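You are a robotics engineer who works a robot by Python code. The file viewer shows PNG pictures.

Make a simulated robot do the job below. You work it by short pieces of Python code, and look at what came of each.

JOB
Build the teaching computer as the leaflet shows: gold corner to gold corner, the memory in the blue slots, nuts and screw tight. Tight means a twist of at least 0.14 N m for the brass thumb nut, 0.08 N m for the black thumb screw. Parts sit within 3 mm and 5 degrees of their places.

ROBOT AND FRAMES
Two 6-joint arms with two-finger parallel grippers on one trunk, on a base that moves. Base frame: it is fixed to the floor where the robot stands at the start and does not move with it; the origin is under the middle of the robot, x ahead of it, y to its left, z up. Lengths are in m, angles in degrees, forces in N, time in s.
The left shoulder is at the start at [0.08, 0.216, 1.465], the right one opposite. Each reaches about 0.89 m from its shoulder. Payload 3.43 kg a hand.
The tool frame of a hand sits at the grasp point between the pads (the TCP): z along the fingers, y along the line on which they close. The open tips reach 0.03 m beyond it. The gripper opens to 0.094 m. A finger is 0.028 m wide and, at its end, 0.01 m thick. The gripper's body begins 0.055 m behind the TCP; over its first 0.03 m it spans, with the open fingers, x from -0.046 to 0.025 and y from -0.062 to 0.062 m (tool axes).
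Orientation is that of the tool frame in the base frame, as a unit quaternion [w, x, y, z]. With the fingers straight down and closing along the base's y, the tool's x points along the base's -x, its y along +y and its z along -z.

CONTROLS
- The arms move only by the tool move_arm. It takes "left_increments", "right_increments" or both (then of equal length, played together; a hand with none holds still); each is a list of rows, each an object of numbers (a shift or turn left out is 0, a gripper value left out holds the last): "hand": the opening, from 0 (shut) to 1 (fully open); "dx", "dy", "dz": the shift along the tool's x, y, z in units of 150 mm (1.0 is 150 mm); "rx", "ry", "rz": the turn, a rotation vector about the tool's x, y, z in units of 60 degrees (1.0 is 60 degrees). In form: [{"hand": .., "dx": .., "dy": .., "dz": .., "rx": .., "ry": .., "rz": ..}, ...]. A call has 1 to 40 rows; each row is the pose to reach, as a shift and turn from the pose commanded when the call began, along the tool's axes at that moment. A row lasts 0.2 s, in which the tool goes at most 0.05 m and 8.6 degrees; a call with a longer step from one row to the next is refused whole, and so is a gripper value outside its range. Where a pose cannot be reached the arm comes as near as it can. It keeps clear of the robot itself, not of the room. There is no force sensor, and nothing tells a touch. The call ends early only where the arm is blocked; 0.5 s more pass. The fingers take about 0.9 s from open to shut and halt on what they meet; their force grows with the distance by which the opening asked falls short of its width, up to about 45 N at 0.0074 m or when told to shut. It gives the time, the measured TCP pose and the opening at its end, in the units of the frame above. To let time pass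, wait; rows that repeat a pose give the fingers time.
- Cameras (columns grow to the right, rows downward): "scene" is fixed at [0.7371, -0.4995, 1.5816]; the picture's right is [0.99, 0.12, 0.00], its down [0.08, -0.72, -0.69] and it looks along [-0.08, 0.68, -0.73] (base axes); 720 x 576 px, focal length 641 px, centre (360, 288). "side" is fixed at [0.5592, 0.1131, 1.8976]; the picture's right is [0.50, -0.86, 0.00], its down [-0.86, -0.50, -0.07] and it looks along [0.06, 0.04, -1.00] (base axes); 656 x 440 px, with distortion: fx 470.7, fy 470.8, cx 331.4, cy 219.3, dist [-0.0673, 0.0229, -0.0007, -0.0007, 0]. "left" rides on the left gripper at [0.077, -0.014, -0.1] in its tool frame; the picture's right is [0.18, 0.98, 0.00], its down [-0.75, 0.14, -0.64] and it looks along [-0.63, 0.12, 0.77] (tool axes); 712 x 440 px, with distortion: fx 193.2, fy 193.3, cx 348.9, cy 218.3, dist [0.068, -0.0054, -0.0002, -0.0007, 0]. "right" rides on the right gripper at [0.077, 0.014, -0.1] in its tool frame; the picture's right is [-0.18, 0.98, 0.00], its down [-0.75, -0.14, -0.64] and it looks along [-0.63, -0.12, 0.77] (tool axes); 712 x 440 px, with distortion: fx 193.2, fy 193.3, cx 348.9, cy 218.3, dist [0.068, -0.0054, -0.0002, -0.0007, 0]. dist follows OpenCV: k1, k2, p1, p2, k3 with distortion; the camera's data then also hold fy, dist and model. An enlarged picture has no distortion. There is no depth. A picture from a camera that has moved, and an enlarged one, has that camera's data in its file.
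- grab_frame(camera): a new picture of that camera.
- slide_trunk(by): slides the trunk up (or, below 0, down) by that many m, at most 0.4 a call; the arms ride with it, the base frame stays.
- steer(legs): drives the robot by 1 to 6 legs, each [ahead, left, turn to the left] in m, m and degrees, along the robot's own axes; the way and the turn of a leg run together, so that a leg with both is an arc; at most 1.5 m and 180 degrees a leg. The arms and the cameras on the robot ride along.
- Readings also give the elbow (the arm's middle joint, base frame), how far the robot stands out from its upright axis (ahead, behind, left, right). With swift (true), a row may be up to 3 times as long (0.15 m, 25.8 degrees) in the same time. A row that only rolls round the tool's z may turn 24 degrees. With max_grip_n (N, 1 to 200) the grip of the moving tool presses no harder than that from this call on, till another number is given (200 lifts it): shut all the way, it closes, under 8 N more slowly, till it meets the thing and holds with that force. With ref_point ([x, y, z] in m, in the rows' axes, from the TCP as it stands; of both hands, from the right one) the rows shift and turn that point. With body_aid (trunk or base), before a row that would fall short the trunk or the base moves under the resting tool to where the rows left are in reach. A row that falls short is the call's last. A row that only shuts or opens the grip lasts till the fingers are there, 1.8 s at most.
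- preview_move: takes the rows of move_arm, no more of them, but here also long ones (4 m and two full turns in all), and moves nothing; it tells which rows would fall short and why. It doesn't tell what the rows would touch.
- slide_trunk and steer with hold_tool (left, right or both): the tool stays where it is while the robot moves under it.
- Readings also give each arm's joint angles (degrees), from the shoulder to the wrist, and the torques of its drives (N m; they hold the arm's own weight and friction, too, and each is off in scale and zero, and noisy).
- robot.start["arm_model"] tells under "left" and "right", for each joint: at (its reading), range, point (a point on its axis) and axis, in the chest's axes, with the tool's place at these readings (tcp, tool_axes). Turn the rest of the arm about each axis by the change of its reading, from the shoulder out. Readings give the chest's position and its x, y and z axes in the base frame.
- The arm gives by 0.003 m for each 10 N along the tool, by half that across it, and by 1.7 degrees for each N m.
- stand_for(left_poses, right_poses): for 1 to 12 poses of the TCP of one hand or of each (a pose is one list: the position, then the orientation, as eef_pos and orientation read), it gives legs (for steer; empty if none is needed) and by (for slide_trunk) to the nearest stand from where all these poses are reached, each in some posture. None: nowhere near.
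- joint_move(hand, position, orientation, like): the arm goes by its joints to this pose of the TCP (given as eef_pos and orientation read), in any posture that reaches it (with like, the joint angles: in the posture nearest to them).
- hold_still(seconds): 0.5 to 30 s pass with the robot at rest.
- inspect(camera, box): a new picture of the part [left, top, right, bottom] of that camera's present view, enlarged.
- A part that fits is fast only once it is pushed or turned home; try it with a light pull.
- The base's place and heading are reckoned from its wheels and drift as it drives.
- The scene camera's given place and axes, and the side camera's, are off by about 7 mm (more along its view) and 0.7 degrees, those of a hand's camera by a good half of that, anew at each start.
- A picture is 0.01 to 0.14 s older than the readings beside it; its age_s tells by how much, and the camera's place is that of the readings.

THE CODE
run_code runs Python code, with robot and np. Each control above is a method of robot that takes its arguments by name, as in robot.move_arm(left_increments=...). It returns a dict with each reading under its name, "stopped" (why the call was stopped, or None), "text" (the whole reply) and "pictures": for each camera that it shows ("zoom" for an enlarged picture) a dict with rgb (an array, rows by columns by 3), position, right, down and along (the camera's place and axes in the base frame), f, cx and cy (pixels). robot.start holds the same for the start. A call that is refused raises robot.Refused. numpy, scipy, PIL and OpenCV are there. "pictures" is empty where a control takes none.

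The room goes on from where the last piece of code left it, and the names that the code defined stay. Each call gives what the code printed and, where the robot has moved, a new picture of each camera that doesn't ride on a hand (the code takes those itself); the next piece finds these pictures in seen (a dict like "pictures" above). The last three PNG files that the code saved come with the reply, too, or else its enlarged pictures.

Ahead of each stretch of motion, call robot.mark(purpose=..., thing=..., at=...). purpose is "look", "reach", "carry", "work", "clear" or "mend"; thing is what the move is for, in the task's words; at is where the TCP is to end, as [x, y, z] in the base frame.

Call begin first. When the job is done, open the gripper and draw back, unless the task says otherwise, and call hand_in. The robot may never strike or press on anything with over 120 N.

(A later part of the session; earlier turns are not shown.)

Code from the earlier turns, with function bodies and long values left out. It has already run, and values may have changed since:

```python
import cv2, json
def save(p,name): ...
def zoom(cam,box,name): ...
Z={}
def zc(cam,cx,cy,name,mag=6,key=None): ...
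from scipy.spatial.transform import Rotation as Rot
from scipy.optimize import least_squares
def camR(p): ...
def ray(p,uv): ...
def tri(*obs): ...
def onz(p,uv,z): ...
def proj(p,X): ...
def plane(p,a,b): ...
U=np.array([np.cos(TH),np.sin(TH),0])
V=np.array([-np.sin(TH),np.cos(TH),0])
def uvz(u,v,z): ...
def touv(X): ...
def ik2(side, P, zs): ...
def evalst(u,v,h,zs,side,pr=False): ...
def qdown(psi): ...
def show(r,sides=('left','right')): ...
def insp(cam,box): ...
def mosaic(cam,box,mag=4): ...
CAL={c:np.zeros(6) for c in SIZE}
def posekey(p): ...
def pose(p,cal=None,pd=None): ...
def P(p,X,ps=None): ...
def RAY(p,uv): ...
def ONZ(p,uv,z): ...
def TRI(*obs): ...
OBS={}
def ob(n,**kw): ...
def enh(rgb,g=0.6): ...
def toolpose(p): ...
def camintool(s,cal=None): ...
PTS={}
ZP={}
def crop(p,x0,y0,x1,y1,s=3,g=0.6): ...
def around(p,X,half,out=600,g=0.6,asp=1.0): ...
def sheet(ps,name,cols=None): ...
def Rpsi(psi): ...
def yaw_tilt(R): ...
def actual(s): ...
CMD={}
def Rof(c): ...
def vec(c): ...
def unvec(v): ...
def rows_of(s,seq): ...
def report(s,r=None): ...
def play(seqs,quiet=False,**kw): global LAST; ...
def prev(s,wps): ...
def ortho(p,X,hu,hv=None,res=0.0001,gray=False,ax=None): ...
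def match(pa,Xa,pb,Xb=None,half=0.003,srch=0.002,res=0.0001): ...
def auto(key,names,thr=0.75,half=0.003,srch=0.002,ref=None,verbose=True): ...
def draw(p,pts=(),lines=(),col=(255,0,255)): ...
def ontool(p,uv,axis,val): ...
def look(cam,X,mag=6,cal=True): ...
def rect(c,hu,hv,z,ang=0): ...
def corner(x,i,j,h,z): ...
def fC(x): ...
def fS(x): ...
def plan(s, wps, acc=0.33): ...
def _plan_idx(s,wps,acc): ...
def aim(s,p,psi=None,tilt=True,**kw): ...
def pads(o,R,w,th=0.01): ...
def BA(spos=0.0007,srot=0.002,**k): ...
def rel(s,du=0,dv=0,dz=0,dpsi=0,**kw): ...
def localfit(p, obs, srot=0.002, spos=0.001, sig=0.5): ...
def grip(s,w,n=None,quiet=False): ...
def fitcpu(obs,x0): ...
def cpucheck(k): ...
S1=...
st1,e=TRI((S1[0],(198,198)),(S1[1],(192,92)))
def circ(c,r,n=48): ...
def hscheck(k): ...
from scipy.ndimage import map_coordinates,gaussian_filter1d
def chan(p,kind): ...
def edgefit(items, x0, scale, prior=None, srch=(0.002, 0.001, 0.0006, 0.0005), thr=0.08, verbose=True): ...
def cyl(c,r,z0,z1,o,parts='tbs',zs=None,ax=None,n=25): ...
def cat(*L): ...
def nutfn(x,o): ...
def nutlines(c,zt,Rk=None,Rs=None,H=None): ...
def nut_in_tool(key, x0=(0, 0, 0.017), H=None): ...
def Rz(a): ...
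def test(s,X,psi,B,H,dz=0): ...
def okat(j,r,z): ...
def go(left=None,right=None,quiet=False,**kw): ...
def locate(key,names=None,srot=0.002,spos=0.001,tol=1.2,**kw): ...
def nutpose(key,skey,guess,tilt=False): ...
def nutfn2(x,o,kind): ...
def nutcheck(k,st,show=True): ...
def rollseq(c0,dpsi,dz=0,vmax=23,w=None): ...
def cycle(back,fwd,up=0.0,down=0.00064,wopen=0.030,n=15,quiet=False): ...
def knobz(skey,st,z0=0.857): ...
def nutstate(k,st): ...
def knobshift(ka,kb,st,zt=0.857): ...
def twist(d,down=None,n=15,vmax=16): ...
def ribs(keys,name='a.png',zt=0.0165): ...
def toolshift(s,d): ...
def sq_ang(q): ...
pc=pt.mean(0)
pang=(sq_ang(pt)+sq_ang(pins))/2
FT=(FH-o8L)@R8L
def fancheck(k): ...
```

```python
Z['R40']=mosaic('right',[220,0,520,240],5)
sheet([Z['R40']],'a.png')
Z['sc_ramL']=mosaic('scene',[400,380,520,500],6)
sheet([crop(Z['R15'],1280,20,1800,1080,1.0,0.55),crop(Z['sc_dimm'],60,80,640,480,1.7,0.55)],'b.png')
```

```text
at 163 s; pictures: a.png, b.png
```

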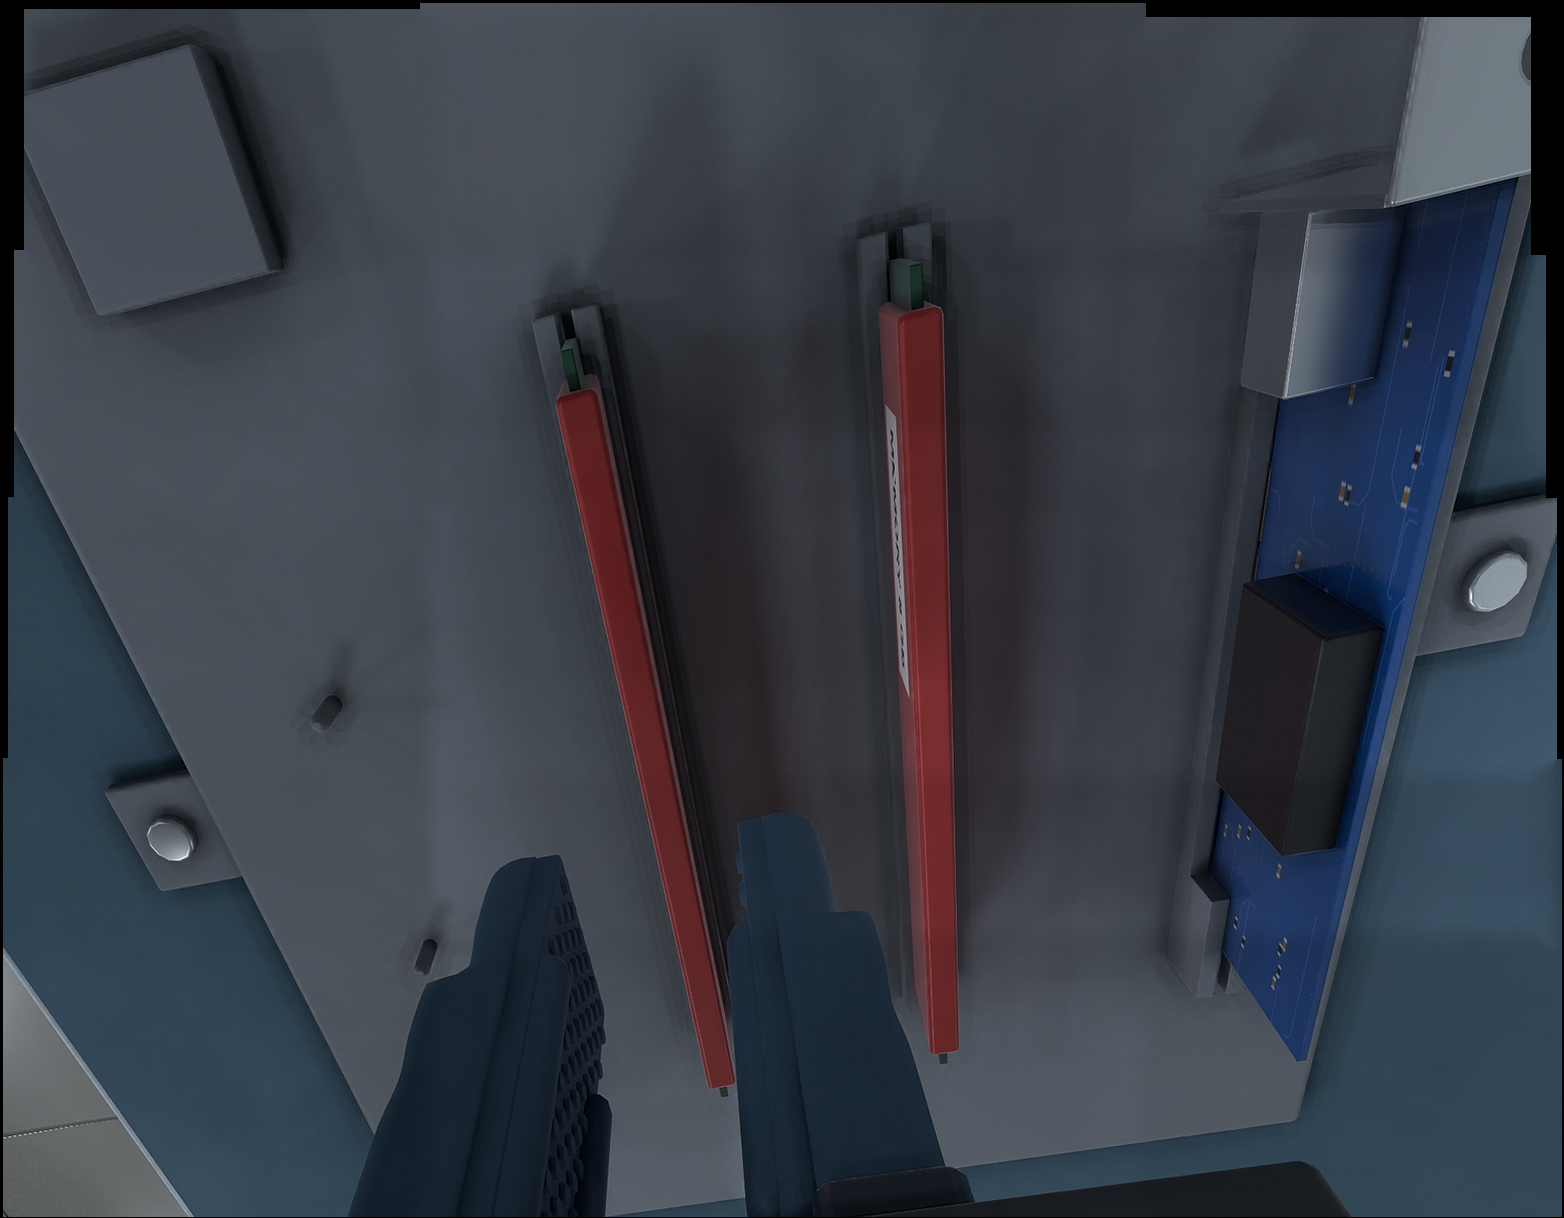

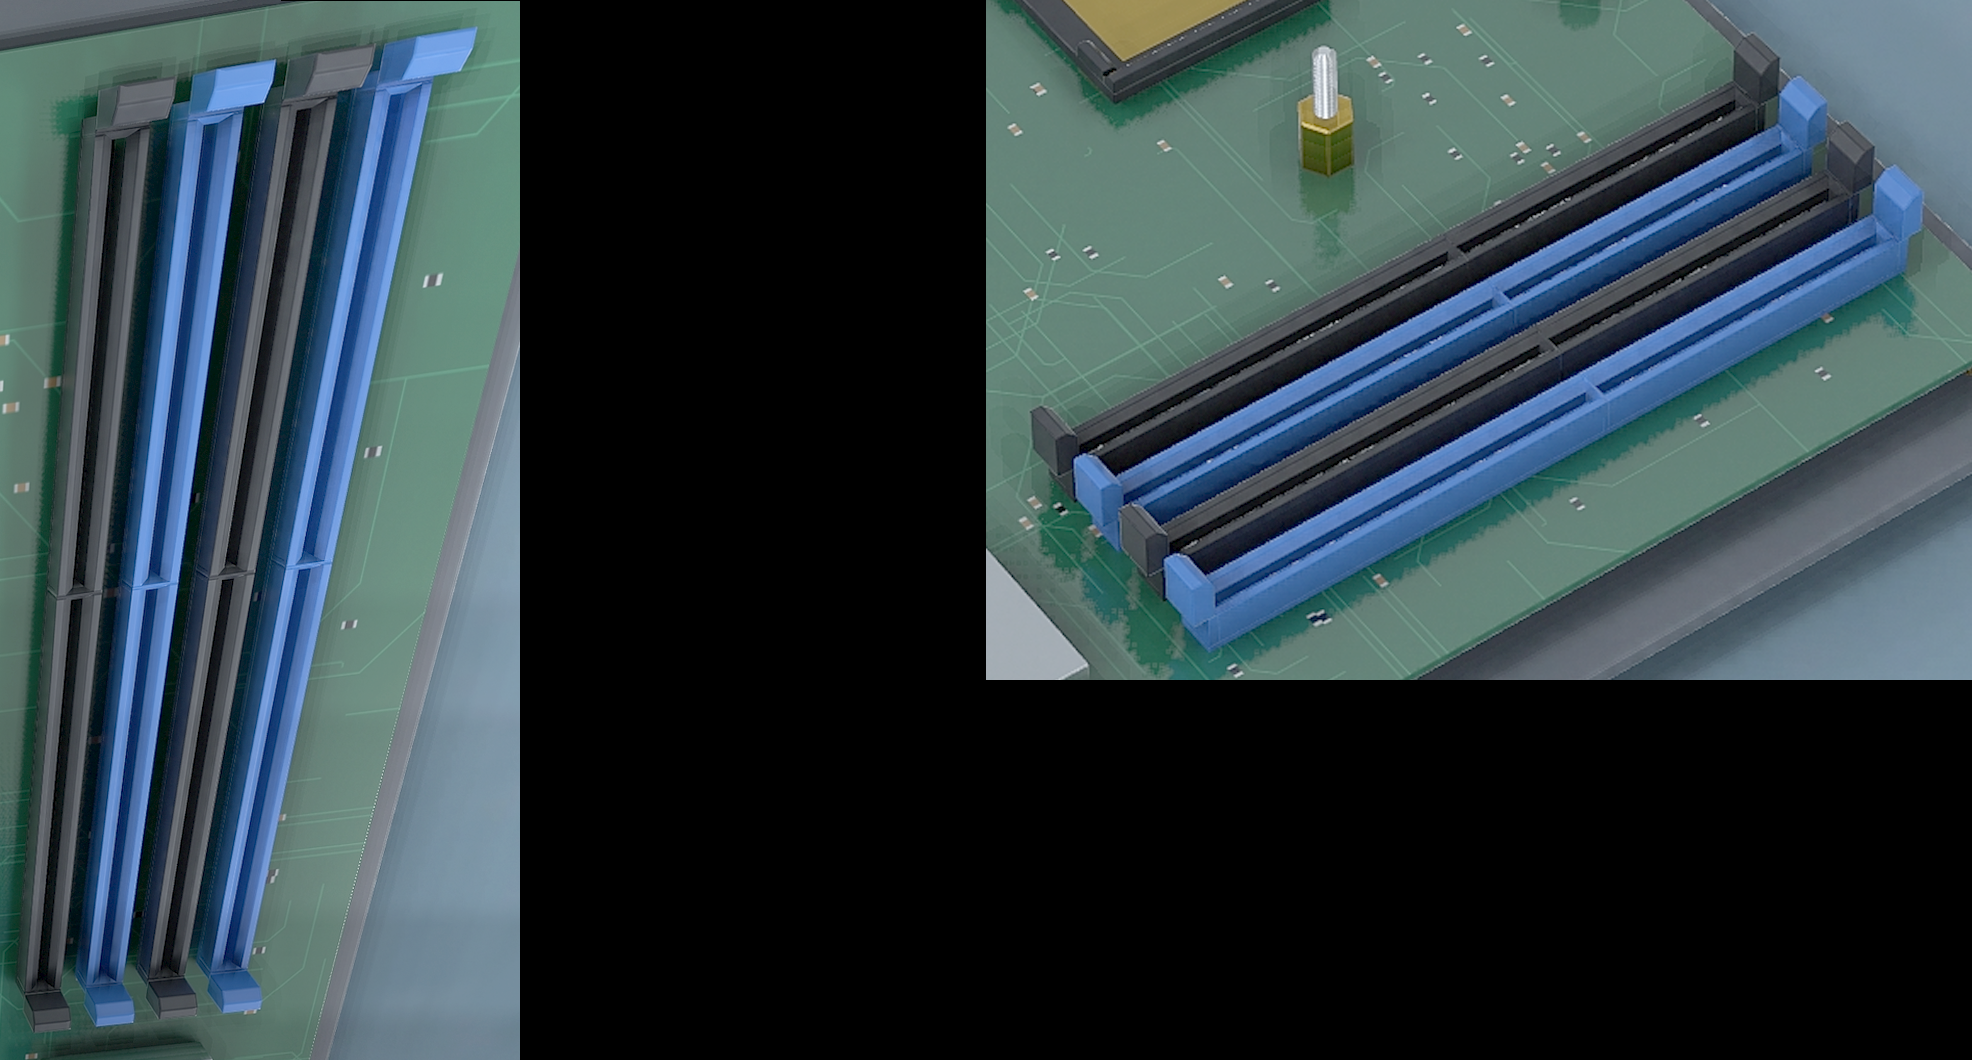

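```python
rw=BA(verbose=False);print({c:(np.degrees(v[:3]).round(2),(1000*v[3:]).round(1)) for c,v in CAL.items()},ZP)
st1n,e=TRI((S1[0],(198,198)),(S1[1],(192,92)));print('stud moved',1000*touv(st1n-st1))
print(touv(PTS['key1']),touv(PTS['key2']))
def ogrid(p,c,hu,hv,res,g=0.55,step=0.005):
    im=np.ascontiguousarray(enh(ortho(p,uvz(*c),hu,hv,res),g));H,W=im.shape[:2]
    for u in np.arange(np.ceil((c[0]-hu)/step)*step,c[0]+hu,step):
        x=int(round((u-c[0])/res+(W-1)/2));cv2.line(im,(x,0),(x,8),(255,255,0),1);cv2.putText(im,'%d'%round(u*1000),(x-12,20),0,0.38,(255,255,0),1,cv2.LINE_AA)
    for v in np.arange(np.ceil((c[1]-hv)/step)*step,c[1]+hv,step):
        y=int(round((H-1)/2-(v-c[1])/res));cv2.line(im,(0,y),(8,y),(255,255,0),1);cv2.putText(im,'%d'%round(v*1000),(10,y+4),0,0.38,(255,255,0),1,cv2.LINE_AA)
    return im
zs=0.8085
sheet([ogrid(Z[k],(0.3015,v,zs),0.02,0.01,0.00008) for v in(0.684,0.621,0.549) for k in('R15','sc_dimm','si_dimm')],'a.png',3)
```

```text
{'scene': (array([ 0.5 ,  0.01, -0.18]), array([-1.6, -0.8,  1.6])), 'side': (array([-0.52,  0.18, -0.01]), array([ 1.2,  0.8, -3.3])), 'left': (array([ 0.06,  0.02, -0.1 ]), array([-4.3,  1.4, -6.3])), 'right': (array([-0.12,  0.01,  0.13]), array([ 1.2,  3.3, -2.8]))} {'board': np.float64(0.8007351786543432), 'lid': np.float64(0.7973485825775113)}
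stud moved [-0.126   0.5224 -0.0566]
[0.2896 0.6219 0.8079] [0.3145 0.622  0.8083]
at 163 s; pictures: a.png
```

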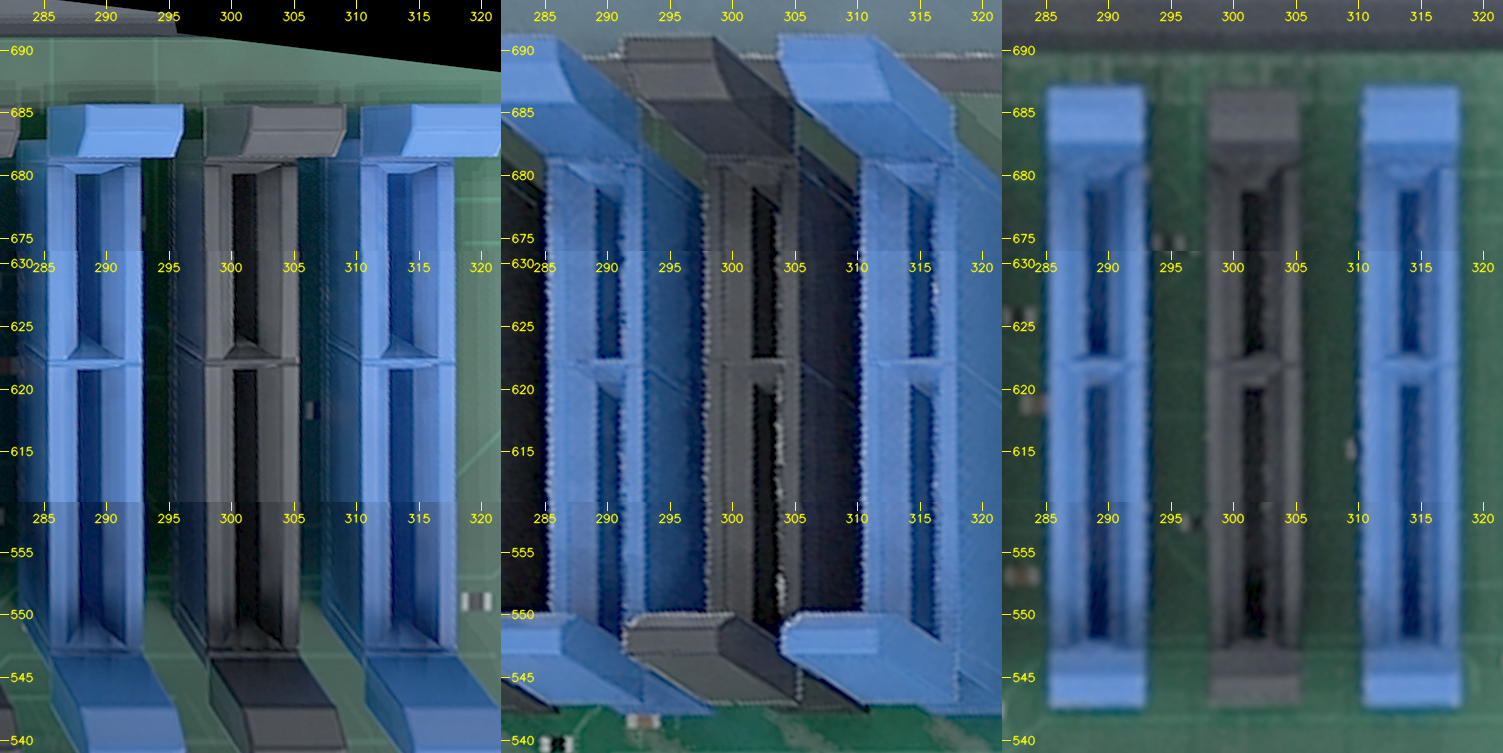

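```python
SLOT={1:(0.28915,0.61415),2:(0.31415,0.61415)};SLOTZ=0.8085;SLOTANG=0.09
ob('boltF',R40=(171,840));ob('boltB',R40=(1497,583));ob('l2TL',R40=(896,409));ob('l2BL',R40=(886,407));ob('l2TR',R40=(909,696));ob('l2BR',R40=(899,673))
o,R=localfit(Z['R40'],[(Z['R40'],PTS[n],OBS[n]['R40']) for n in('boltF','boltB','l2TL','l2BL','l2TR','l2BR')],sig=1)
print('tool-cmd',1000*touv(o-CMD['right']['p']))
print(touv(TRI(('R40',(920,314)),('sc_ram',(250,23)))[0]),touv(TRI(('R40',(944,1052)),('sc_ram',(621,399)))[0]),touv(TRI(('R40',(576,397)),('sc_ram',(99,121)))[0]))
zt=0.8215
sheet([ogrid(Z[k],(u,v,zt),0.012,0.009,0.00007) for v in(0.568,0.615) for u in(0.508,0.634) for k in('R40','sc_ramL','R1','si_ram')],'a.png',4)
```

```text
localfit n 6 rms 2.76 corr [-0.    0.06  0.1 ] [ 0.81 -0.82  0.75] tool uvz [0.5715 0.5682 0.8849] yaw/tilt -47.38 [ 0.1  -0.05]
tool-cmd [ 0.5136  0.7162 -0.1328]
[0.509  0.6145 0.8191] [0.6321 0.6147 0.8189] [0.5091 0.5679 0.819 ]
at 163 s; pictures: a.png
```

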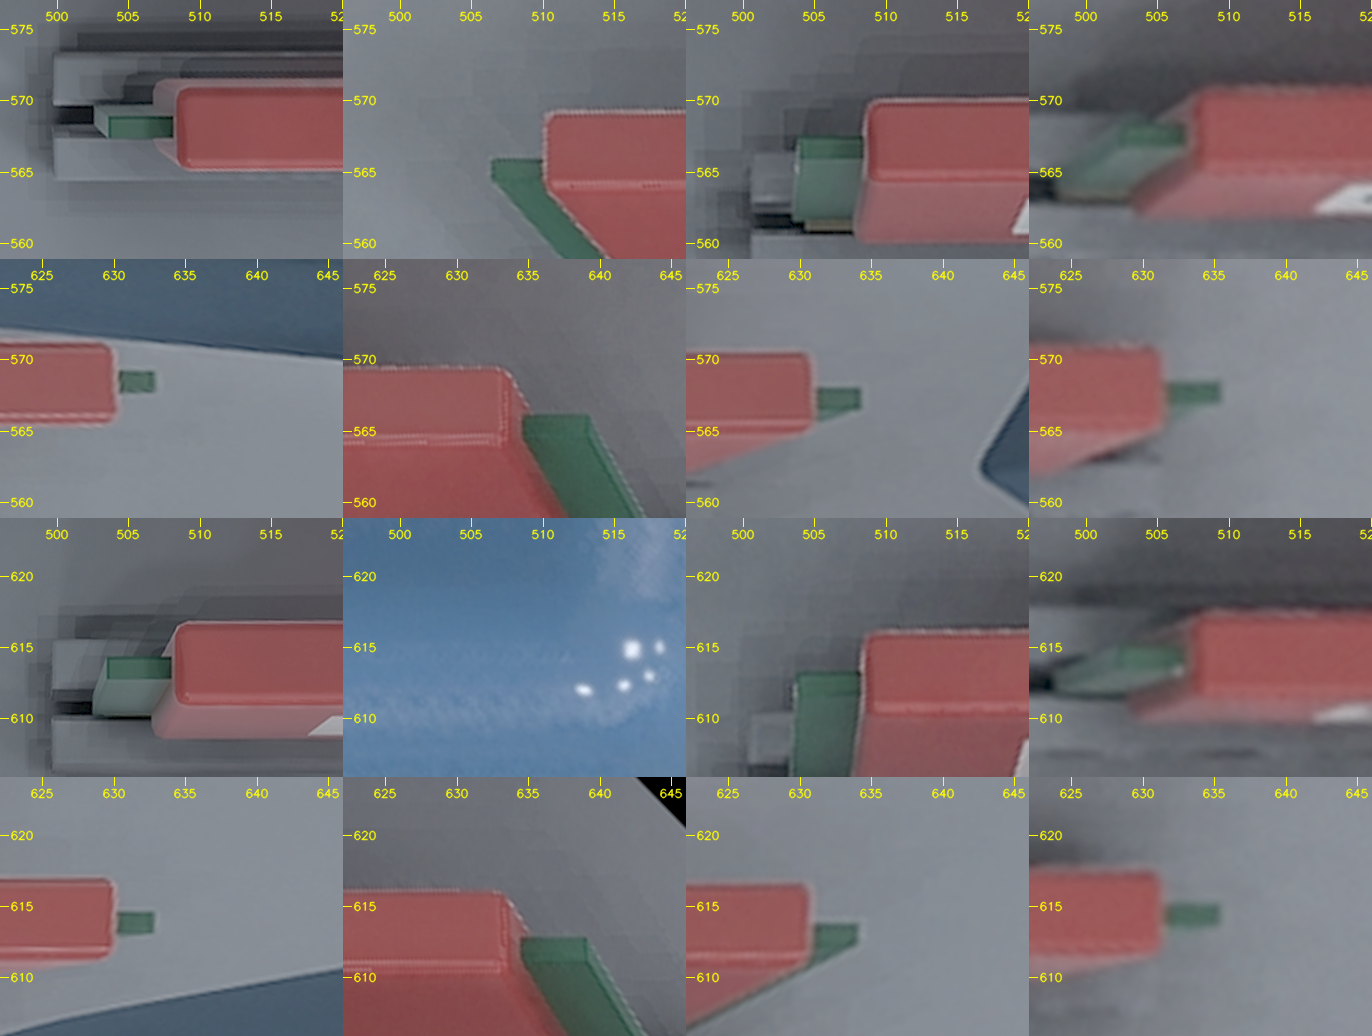

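```python
robot.mark(purpose='clear',thing='fan',at=uvz(-0.21,0.63,0.925).tolist())
r=play({'left':[dict(CMD['left'],p=CMD['left']['p']+uvz(-0.0007,0,-0.0015)),dict(CMD['left'],p=CMD['left']['p']+uvz(-0.0007,0,-0.0015),w=0.074)]},quiet=True);print(r['left_grip_width'])
WL=[dict(p=CMD['left']['p']*[1,1,0]+[0,0,0.92],r=0.015),dict(p=uvz(-0.21,0.63,0.925),psi=10)]
WR=[dict(p=uvz(0.5696,0.5673,0.834),psi=-46.95,w=0.018,v=0.015)]
robot.mark(purpose='reach',thing='first memory module (right hand); the left hand clears',at=uvz(0.570,0.5679,0.834).tolist())
r=go(left=WL,right=WR)
Z['R41']=mosaic('right',[270,0,430,240],5);o,R=toolpose(Z['R41'])
def ramlines(c,ang,zt):
    a=np.radians(ang);e1=np.cos(a)*U+np.sin(a)*V;e2=-np.sin(a)*U+np.cos(a)*V;c=uvz(c[0],c[1],0)
    f=lambda l,t,z:[c+i*l*e1+j*t*e2+[0,0,z] for i,j in((-1,-1),(1,-1),(1,1),(-1,1),(-1,-1))]
    return [f(0.06215,0.003,zt),f(0.0667,0.0007,zt-0.0015)]
q=draw(crop(Z['R41'],0,0,Z['R41']['rgb'].shape[1],Z['R41']['rgb'].shape[0],0.7,0.7),lines=ramlines((0.570,0.5679),0.1,0.819))
sheet([q,around(look('scene',pc),pc,0.08,600)],'a.png')
```

```text
0.0737
t 167.4 rows 13
left at [0.3199 0.5833 0.9263] uv [-0.2106  0.631 ] psi 10.17 tilt [ 0.11 -0.03] | err mm [0.34 1.13 1.3 ] dpsi 0.17 | read-pic [-0.7 -0.4  0.9] w 0.0737 
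   q [29.2, 8.8, 0.0, 101.9, -0.1, -110.6, -58.6] tau [0.12, 10.9, -0.21, 8.33, 0.0, -0.12, -0.13] chestz 1.4064
right at [ 0.8041 -0.0307  0.8349] uv [0.5689 0.5691] psi -46.86 tilt [ 0.17 -0.06] | err mm [0.8  1.74 0.86] dpsi 0.09 | read-pic [ 1. -1.  0.] w 0.0174 
   q [25.0, 1.8, 0.0, 93.9, 0.1, -95.6, 61.4] tau [-0.34, 9.7, 0.46, 7.11, 0.27, 0.08, -0.08] chestz 1.4064
at 167 s; pictures: scene, side, a.png
```

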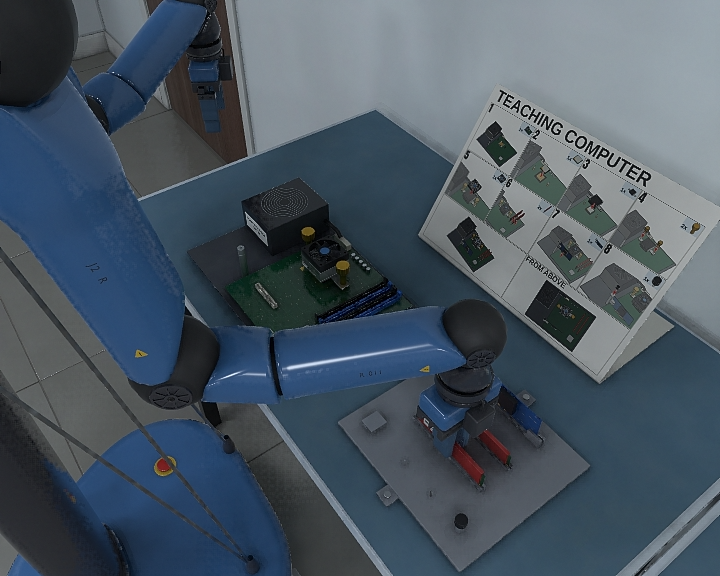

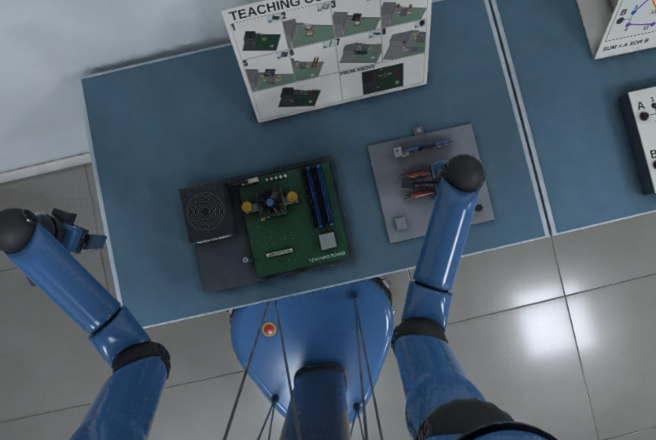

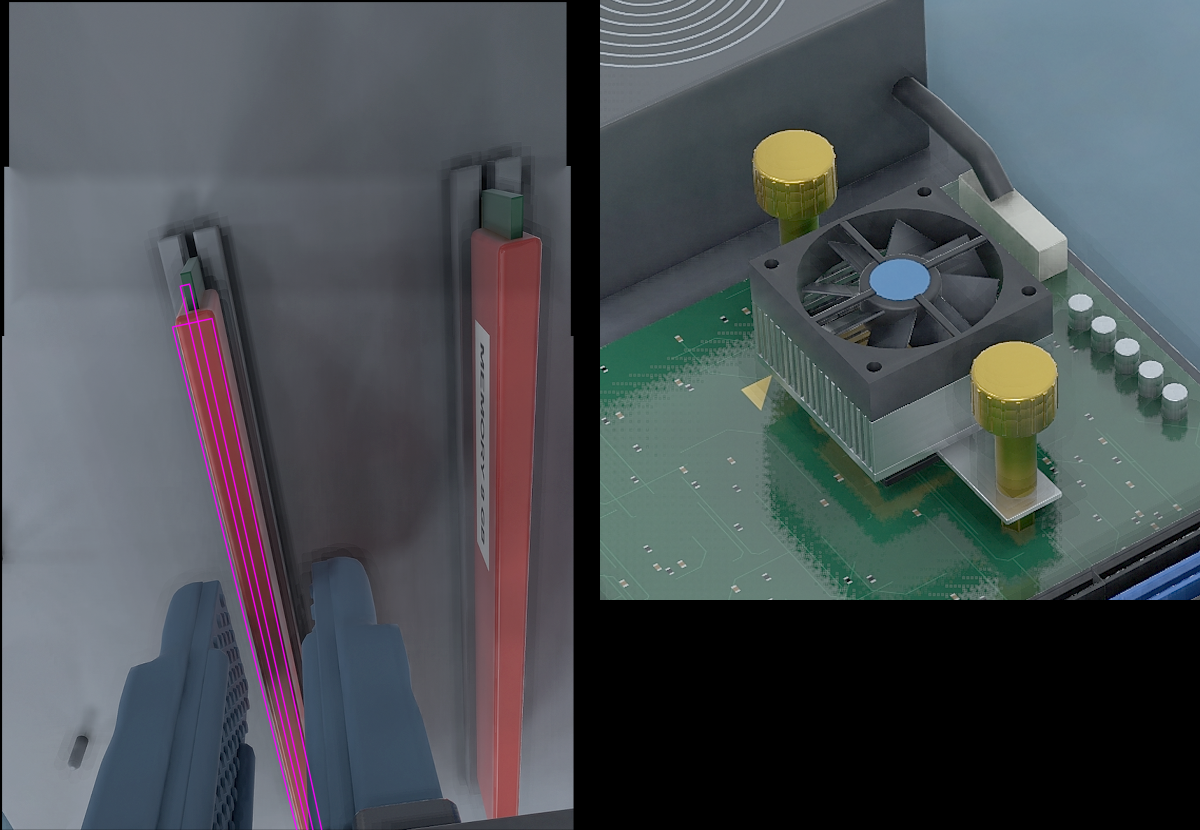

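```python
c=dict(CMD['right']);c['p']=c['p']+uvz(0,-0.0007,0);c['psi']-=0.1
r=play({'right':[c,dict(c,w=0.0)]},max_grip_n=42)
assert 0.002<r['right_grip_width']<0.008
hov=uvz(SLOT[1][0],SLOT[1][1],0.868)
robot.mark(purpose='carry',thing='first memory module',at=uvz(*SLOT[1],0.851).tolist())
r=go(right=[dict(p=CMD['right']['p']*[1,1,0]+[0,0,0.893],r=0.018),dict(p=np.r_[hov[:2],0.89],psi=42.95,r=0.015),dict(p=hov,v=0.012)])
Z['R42']=mosaic('right',[230,0,520,235],6);Z['sc42']=mosaic('scene',[300,230,420,340],6)
o,R=locate('R42')
sheet([crop(Z['R42'],0,0,Z['R42']['rgb'].shape[1],Z['R42']['rgb'].shape[0],0.6,0.6)],'a.png');sheet([crop(Z['sc42'],0,0,720,660,1.6,0.6)],'b.png')
```

```text
t 168.3 rows 2
right at [ 0.8037 -0.0326  0.8335] uv [0.57   0.5676] psi -47.01 tilt [0.09 0.03] | err mm [ 0.98  0.39 -0.53] dpsi 0.04 | read-pic [-0.5 -2.1  0.6] w 0.0046 
   q [25.1, 1.6, 0.0, 94.0, 0.1, -95.7, 61.4] tau [-1.12, 10.97, 0.51, 7.44, 0.41, 0.16, -0.1] chestz 1.4064
t 171.9 rows 16
right at [0.6469 0.2056 0.8679] uv [0.2887 0.6144] psi 42.89 tilt [ 0.19 -0.12] | err mm [-0.16  0.47 -0.12] dpsi -0.06 | read-pic [-0.1 -0.3  1.2] w 0.0046 
   q [-19.4, 4.6, 0.0, 96.7, 0.0, -101.2, 16.1] tau [0.28, 10.14, 0.36, 7.46, 0.4, 0.06, -0.12] chestz 1.4064
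localfit n 27 rms 0.17 corr [-0.04 -0.06 -0.06] [0.17 0.91 0.51] tool uvz [0.2883 0.6151 0.8684] yaw/tilt 42.84 [ 0.15 -0.18]
at 172 s; pictures: scene, side, a.png, b.png
```

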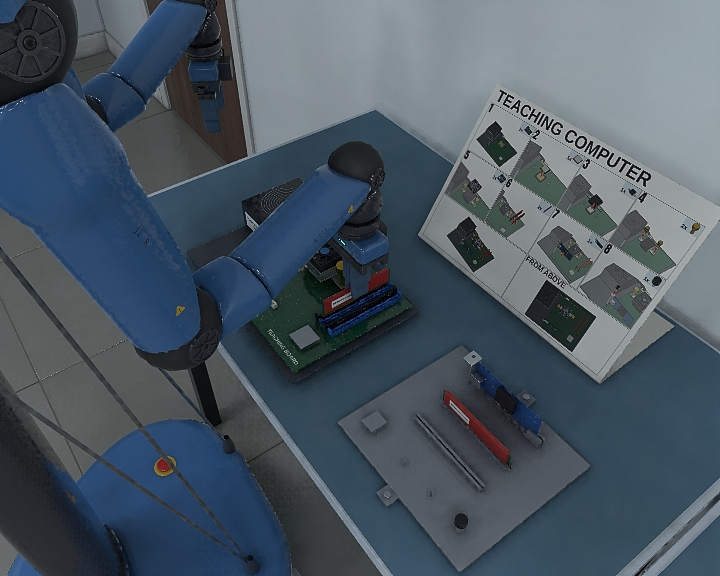

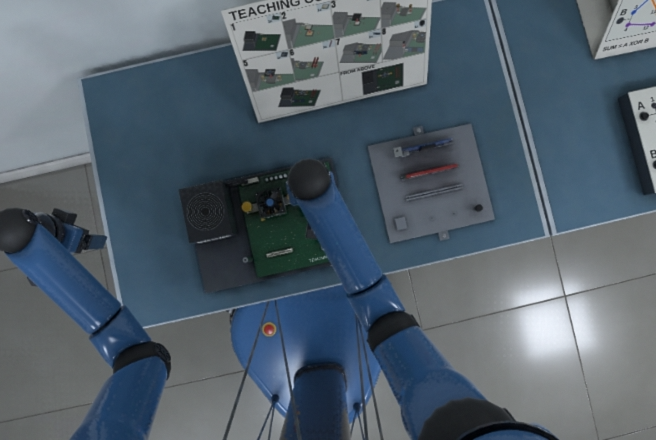

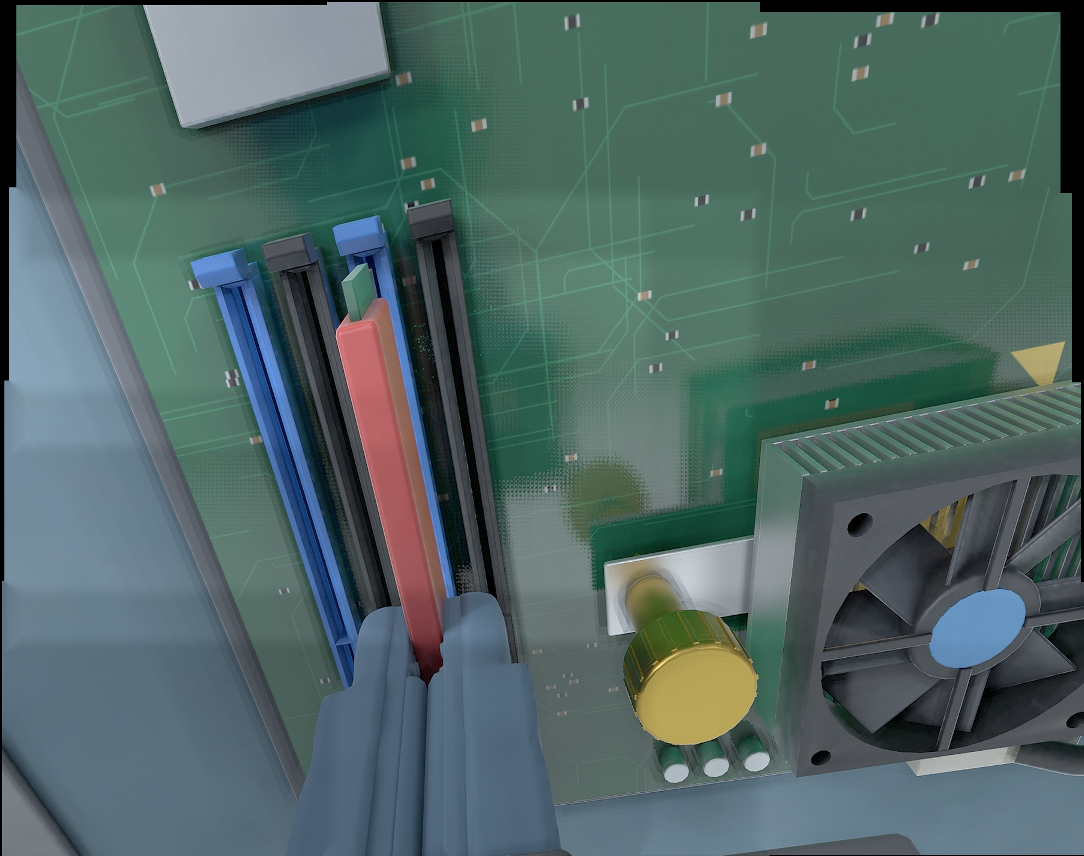

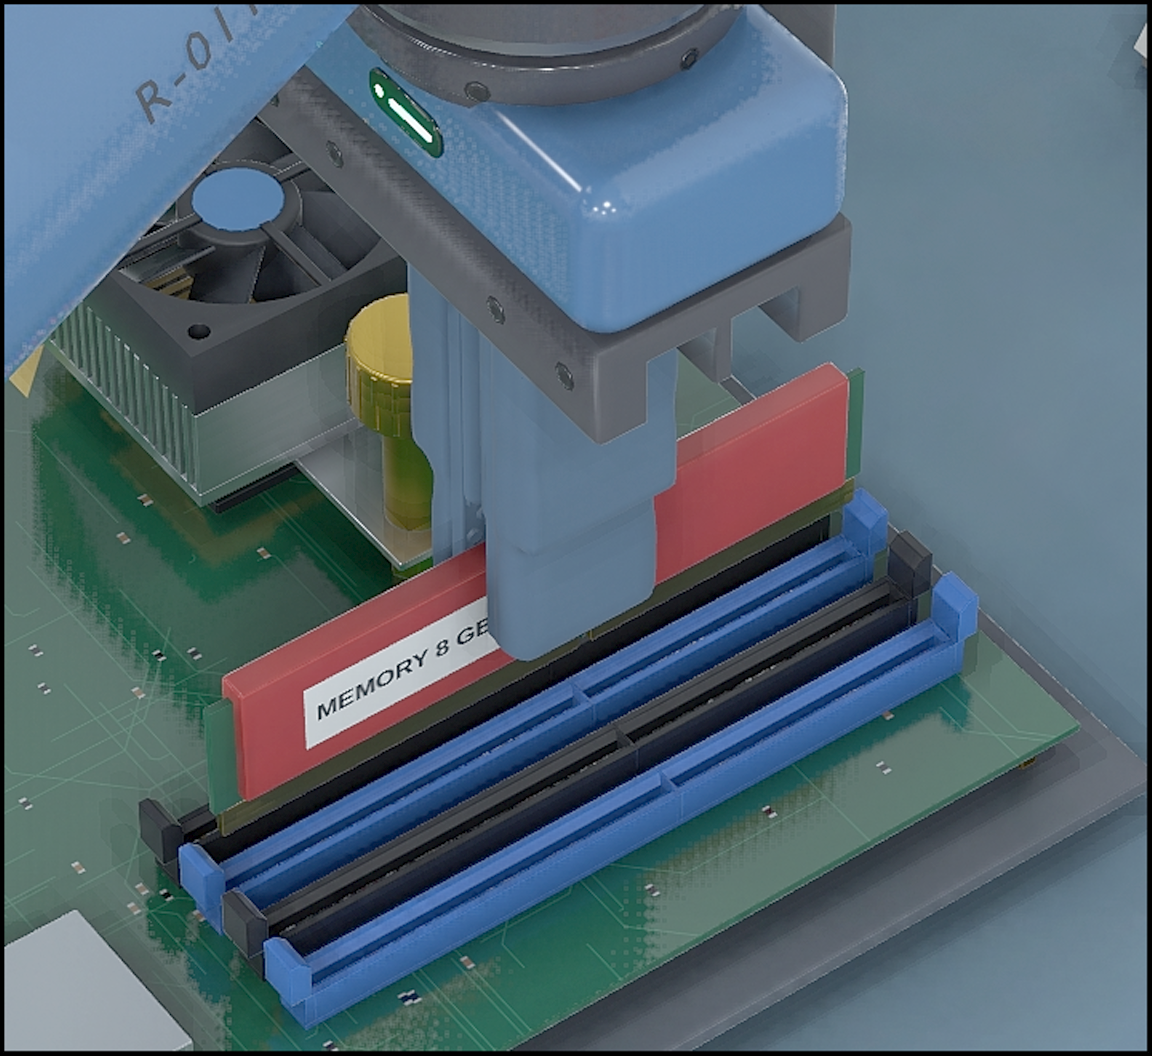

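```python
ends=[uvz(0.289,0.549,0.832),uvz(0.289,0.679,0.832)]
K1=around(Z['R42'],uvz(0.289,0.552,0.835),0.011,600,0.6);K2=around(Z['sc42'],ends[0],0.02,600,0.5);K3=around(Z['sc42'],ends[1],0.02,600,0.5)
sheet([K1,K2,K3],'a.png')
sheet([around(Z['sc42'],uvz(0.289,0.622,0.817),0.014,500,0.4)],'b.png')
```

```text
at 172 s; pictures: a.png, b.png
```

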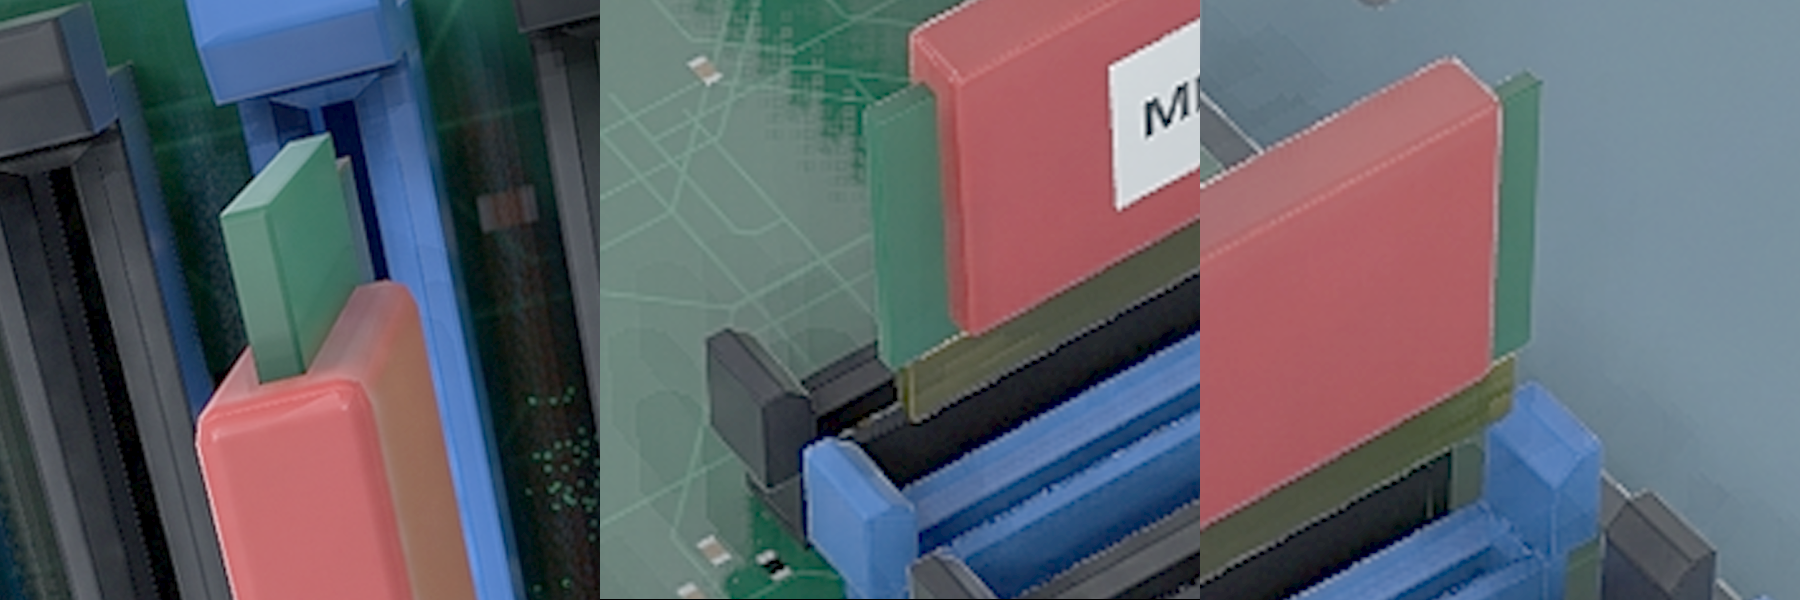

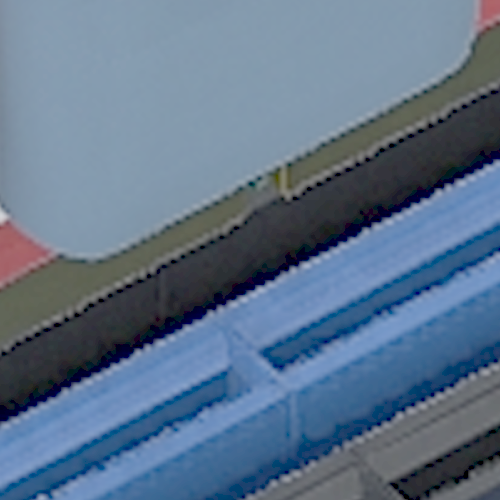

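```python
K4=around(Z['sc42'],uvz(0.289,0.622,0.817),0.014,500,0.4)
def Rmod(x): return np.array([U,V,[0,0,1]]).T@Rot.from_rotvec(np.radians(x[3:6])).as_matrix()
def modpt(x,t,a,h): return uvz(*x[:3])+Rmod(x)@np.array([t,a,h])
pk=[(K1,1,-1,'T',(220,213)),(K1,-1,-1,'T',(270,205)),(K1,1,-1,'B',(290,142)),(K1,-1,-1,'B',(332,133)),(K1,-1,-1,'G',(351,157)),
(K2,-1,-1,'T',(264,105)),(K2,1,-1,'T',(276,120)),(K2,-1,-1,'B',(279,358)),(K2,1,-1,'B',(292,372)),(K2,1,-1,'G',(313,422)),
(K3,1,1,'T',(342,83)),(K3,-1,1,'T',(329,72)),(K3,1,1,'B',(330,341)),(K3,1,1,'G',(309,408))]
def edge_u(p,uc,vs,z,kind='red',sign=-1):
    out=[]
    for v in vs:
        im=ortho(p,uvz(uc,v,z),0.002,0.001,0.00003);c=chan({'rgb':im},kind).mean(0);g=gaussian_filter1d(c,4,order=1)*sign;j=g.argmax();out.append(uc+(j-(len(c)-1)/2)*0.00003)
    return np.array(out)
vs=np.arange(0.556,0.597,0.005);eu=edge_u(Z['R42'],0.2915,vs,0.853);k_,b_=np.polyfit(vs,eu,1);yawm=-np.degrees(k_);print(eu,'yaw',yawm)
def fM(x):
    out=[]
    for p,t,a,k,uv in pk:
        L,h={'T':(x[6],x[7]),'B':(x[6],x[8]),'G':(x[9],0)}[k];X=modpt(x,t*0.00075,a*L,h);o,R=pose(p);ppm=p['f']/((X-o)@R[:,2])
        out+=list((P(p,X)[0]-uv)/ppm/0.0001)
    return np.r_[out,(x[5]-yawm)/0.05]
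s=least_squares(fM,[.289,.614,.821,0,0,0,.0667,.031,.005,.065],x_scale=[1,1,1,100,100,100,1,1,1,1]);xm=s.x;print(xm.round(5),s.fun.round(1))
for uv in((288,198),(243,222)):
    o_,d=RAY(K4,uv);n=Rmod(xm)[:,0];X=o_+d*((modpt(xm,0.00075,0,0)-o_)@n)/(d@n);print('notch',1000*Rmod(xm).T@(X-modpt(xm,0,0,0)))
o,R=toolpose(Z['R42']);MT=(R.T@(modpt(xm,0,0,0)-o),R.T@Rmod(xm));print('bottom centre in tool',MT[0]*1000)
def modrep(o,R,slot):
    c=o+R@MT[0];Rm=R@MT[1]
    for nm,a in(('near',-0.065),('far',0.065)):
        X=touv(c+Rm[:,1]*a);print(nm,'du %.2f dv %.2f above slot top %.2f'%(1000*(X[0]-SLOT[slot][0]+a*np.radians(SLOTANG)),1000*(X[1]-a-SLOT[slot][1]),1000*(X[2]-SLOTZ)))
    print('lean about v deg',np.degrees(Rm[:,2]@U).round(2));return c,Rm
_=modrep(o,R,1)
print(touv(ONZ(K1,(310,106),SLOTZ-0.0015)),touv(ONZ(K1,(356,100),SLOTZ-0.0015)),touv(ONZ(K1,(270,101),SLOTZ)),touv(ONZ(K1,(383,76),SLOTZ)))
```

```text
[0.2912 0.2912 0.2912 0.2912 0.2912 0.2912 0.2912 0.2912 0.2912] yaw 1.4557140450813028e-13
[0.2883 0.6149 0.8202 0.265  0.0869 0.0198 0.0669 0.0304 0.0057 0.0656] [ 0.4  1.1 -1.1  0.4  0.9  0.1 -0.6  0.1 -0.2  0.5 -0.8  2.6 -0.4  1.7  0.1 -0.8 -0.3 -1.  -1.4 -2.2 -0.3 -1.2 -0.9 -2.5 -0.4  1.7  1.8  2.4  0.4]
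notch [ 0.75    9.722  -0.6088]
notch [ 0.75    6.6098 -0.6115]
bottom centre in tool [ 0.4231  0.0669 48.1847]
near du -0.94 dv 0.72 above slot top 11.43
far du -0.78 dv 0.72 above slot top 12.03
lean about v deg 0.09
[0.29   0.5481 0.807 ] [0.2881 0.5482 0.807 ] [0.2915 0.5475 0.8085] [0.2866 0.5476 0.8085]
at 172 s; pictures: none, as the robot has not moved
```

```python
def ramcheck(k,slot,big=False):
    Z['R'+k]=mosaic('right',[260,0,520,200],6);Z['sc'+k]=mosaic('scene',[300,250,420,346],6)
    o,R=locate('R'+k);c,Rm=modrep(o,R,slot);print('tool-cmd',(1000*touv(o-CMD['right']['p'])).round(2))
    f=lambda t,L,h0,h1:[c+Rm@np.array([t,a*L,h]) for a,h in((-1,h0),(1,h0),(1,h1),(-1,h1),(-1,h0))]
    L=[f(0.00075,0.0669,0.0057,0.0304),[c+Rm@np.array([t,-0.0669+a,0.0304]) for t,a in((.00075,.004),(.00075,0),(-.00075,0),(-.00075,.004))]];u=SLOT[slot][0]
    sheet([draw(around(Z['R'+k],uvz(u,0.552,0.82),0.011,450,0.6),lines=L[1:]),draw(around(Z['sc'+k],uvz(u,0.549,0.82),0.02,450,0.55),lines=L[:1]),draw(around(Z['sc'+k],uvz(u,0.679,0.82),0.02,450,0.55),lines=L[:1])],'a.png')
    return o,R
r=go(right=[rel('right',0.0008,-0.0006,-0.004,0.06,v=0.004,r=0.001),rel('right',0.0008,-0.0006,-0.0142,0.06,v=0.004)])
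_=ramcheck('43',1)
```

```text
t 172.9 rows 4
right at [0.6478 0.2048 0.8578] uv [0.2898 0.6145] psi 42.94 tilt [ 0.3  -0.06] | err mm [0.6  0.72 4.  ] dpsi -0.07 | read-pic [-0.8 -1.  -1. ] w 0.0046 
   q [-19.1, 4.3, 0.0, 94.8, 0.2, -98.9, 15.7] tau [0.87, 9.14, 0.39, 4.84, -0.16, 0.08, -0.06] chestz 1.4068
localfit n 21 rms 0.18 corr [ 0.03 -0.03 -0.06] [-0.59  0.29 -1.15] tool uvz [0.2893 0.6143 0.8567] yaw/tilt 42.88 [ 0.33 -0.09]
near du -0.10 dv -0.02 above slot top -0.36
far du -0.05 dv -0.02 above slot top 0.39
lean about v deg 0.28
tool-cmd [-0.65  0.76  2.9 ]
at 173 s; pictures: scene, side, a.png
```

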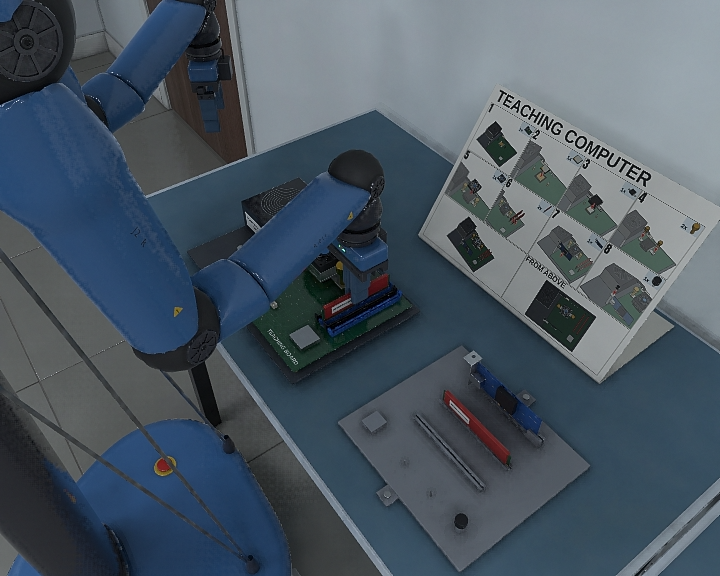

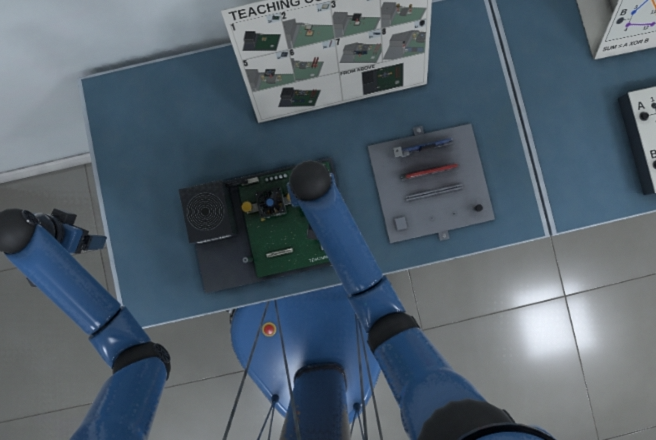

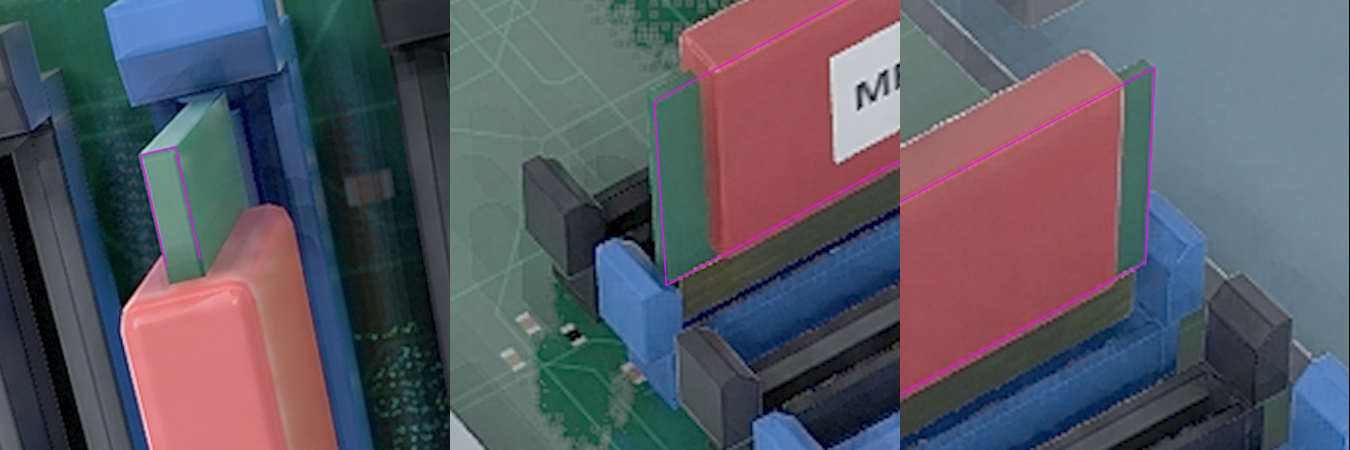

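```python
robot.mark(purpose='work',thing='first memory module',at=uvz(*SLOT[1],0.851).tolist())
r=go(right=[rel('right',0,0,-0.006,v=0.003)],max_grip_n=45)
_=ramcheck('44',1)
```

```text
t 173.7 rows 3
right at [0.6469 0.2054 0.8551] uv [0.2888 0.6142] psi 42.87 tilt [ 0.52 -0.19] | err mm [-0.32  1.31  7.31] dpsi -0.14 | read-pic [ 1.2 -0.6  1. ] w 0.0046 
   q [-19.1, 4.5, 0.0, 94.3, 0.2, -98.4, 15.8] tau [0.22, 6.27, 0.43, 2.33, -0.16, 0.29, -0.08] chestz 1.4064
localfit n 21 rms 0.16 corr [-0.04 -0.02 -0.01] [ 0.51 -0.16 -0.26] tool uvz [0.2893 0.6145 0.8548] yaw/tilt 42.86 [ 0.48 -0.21]
near du -0.13 dv 0.29 above slot top -2.44
far du -0.03 dv 0.28 above slot top -1.26
lean about v deg 0.31
tool-cmd [-0.63  0.9   7.04]
at 174 s; pictures: scene, side, a.png
```

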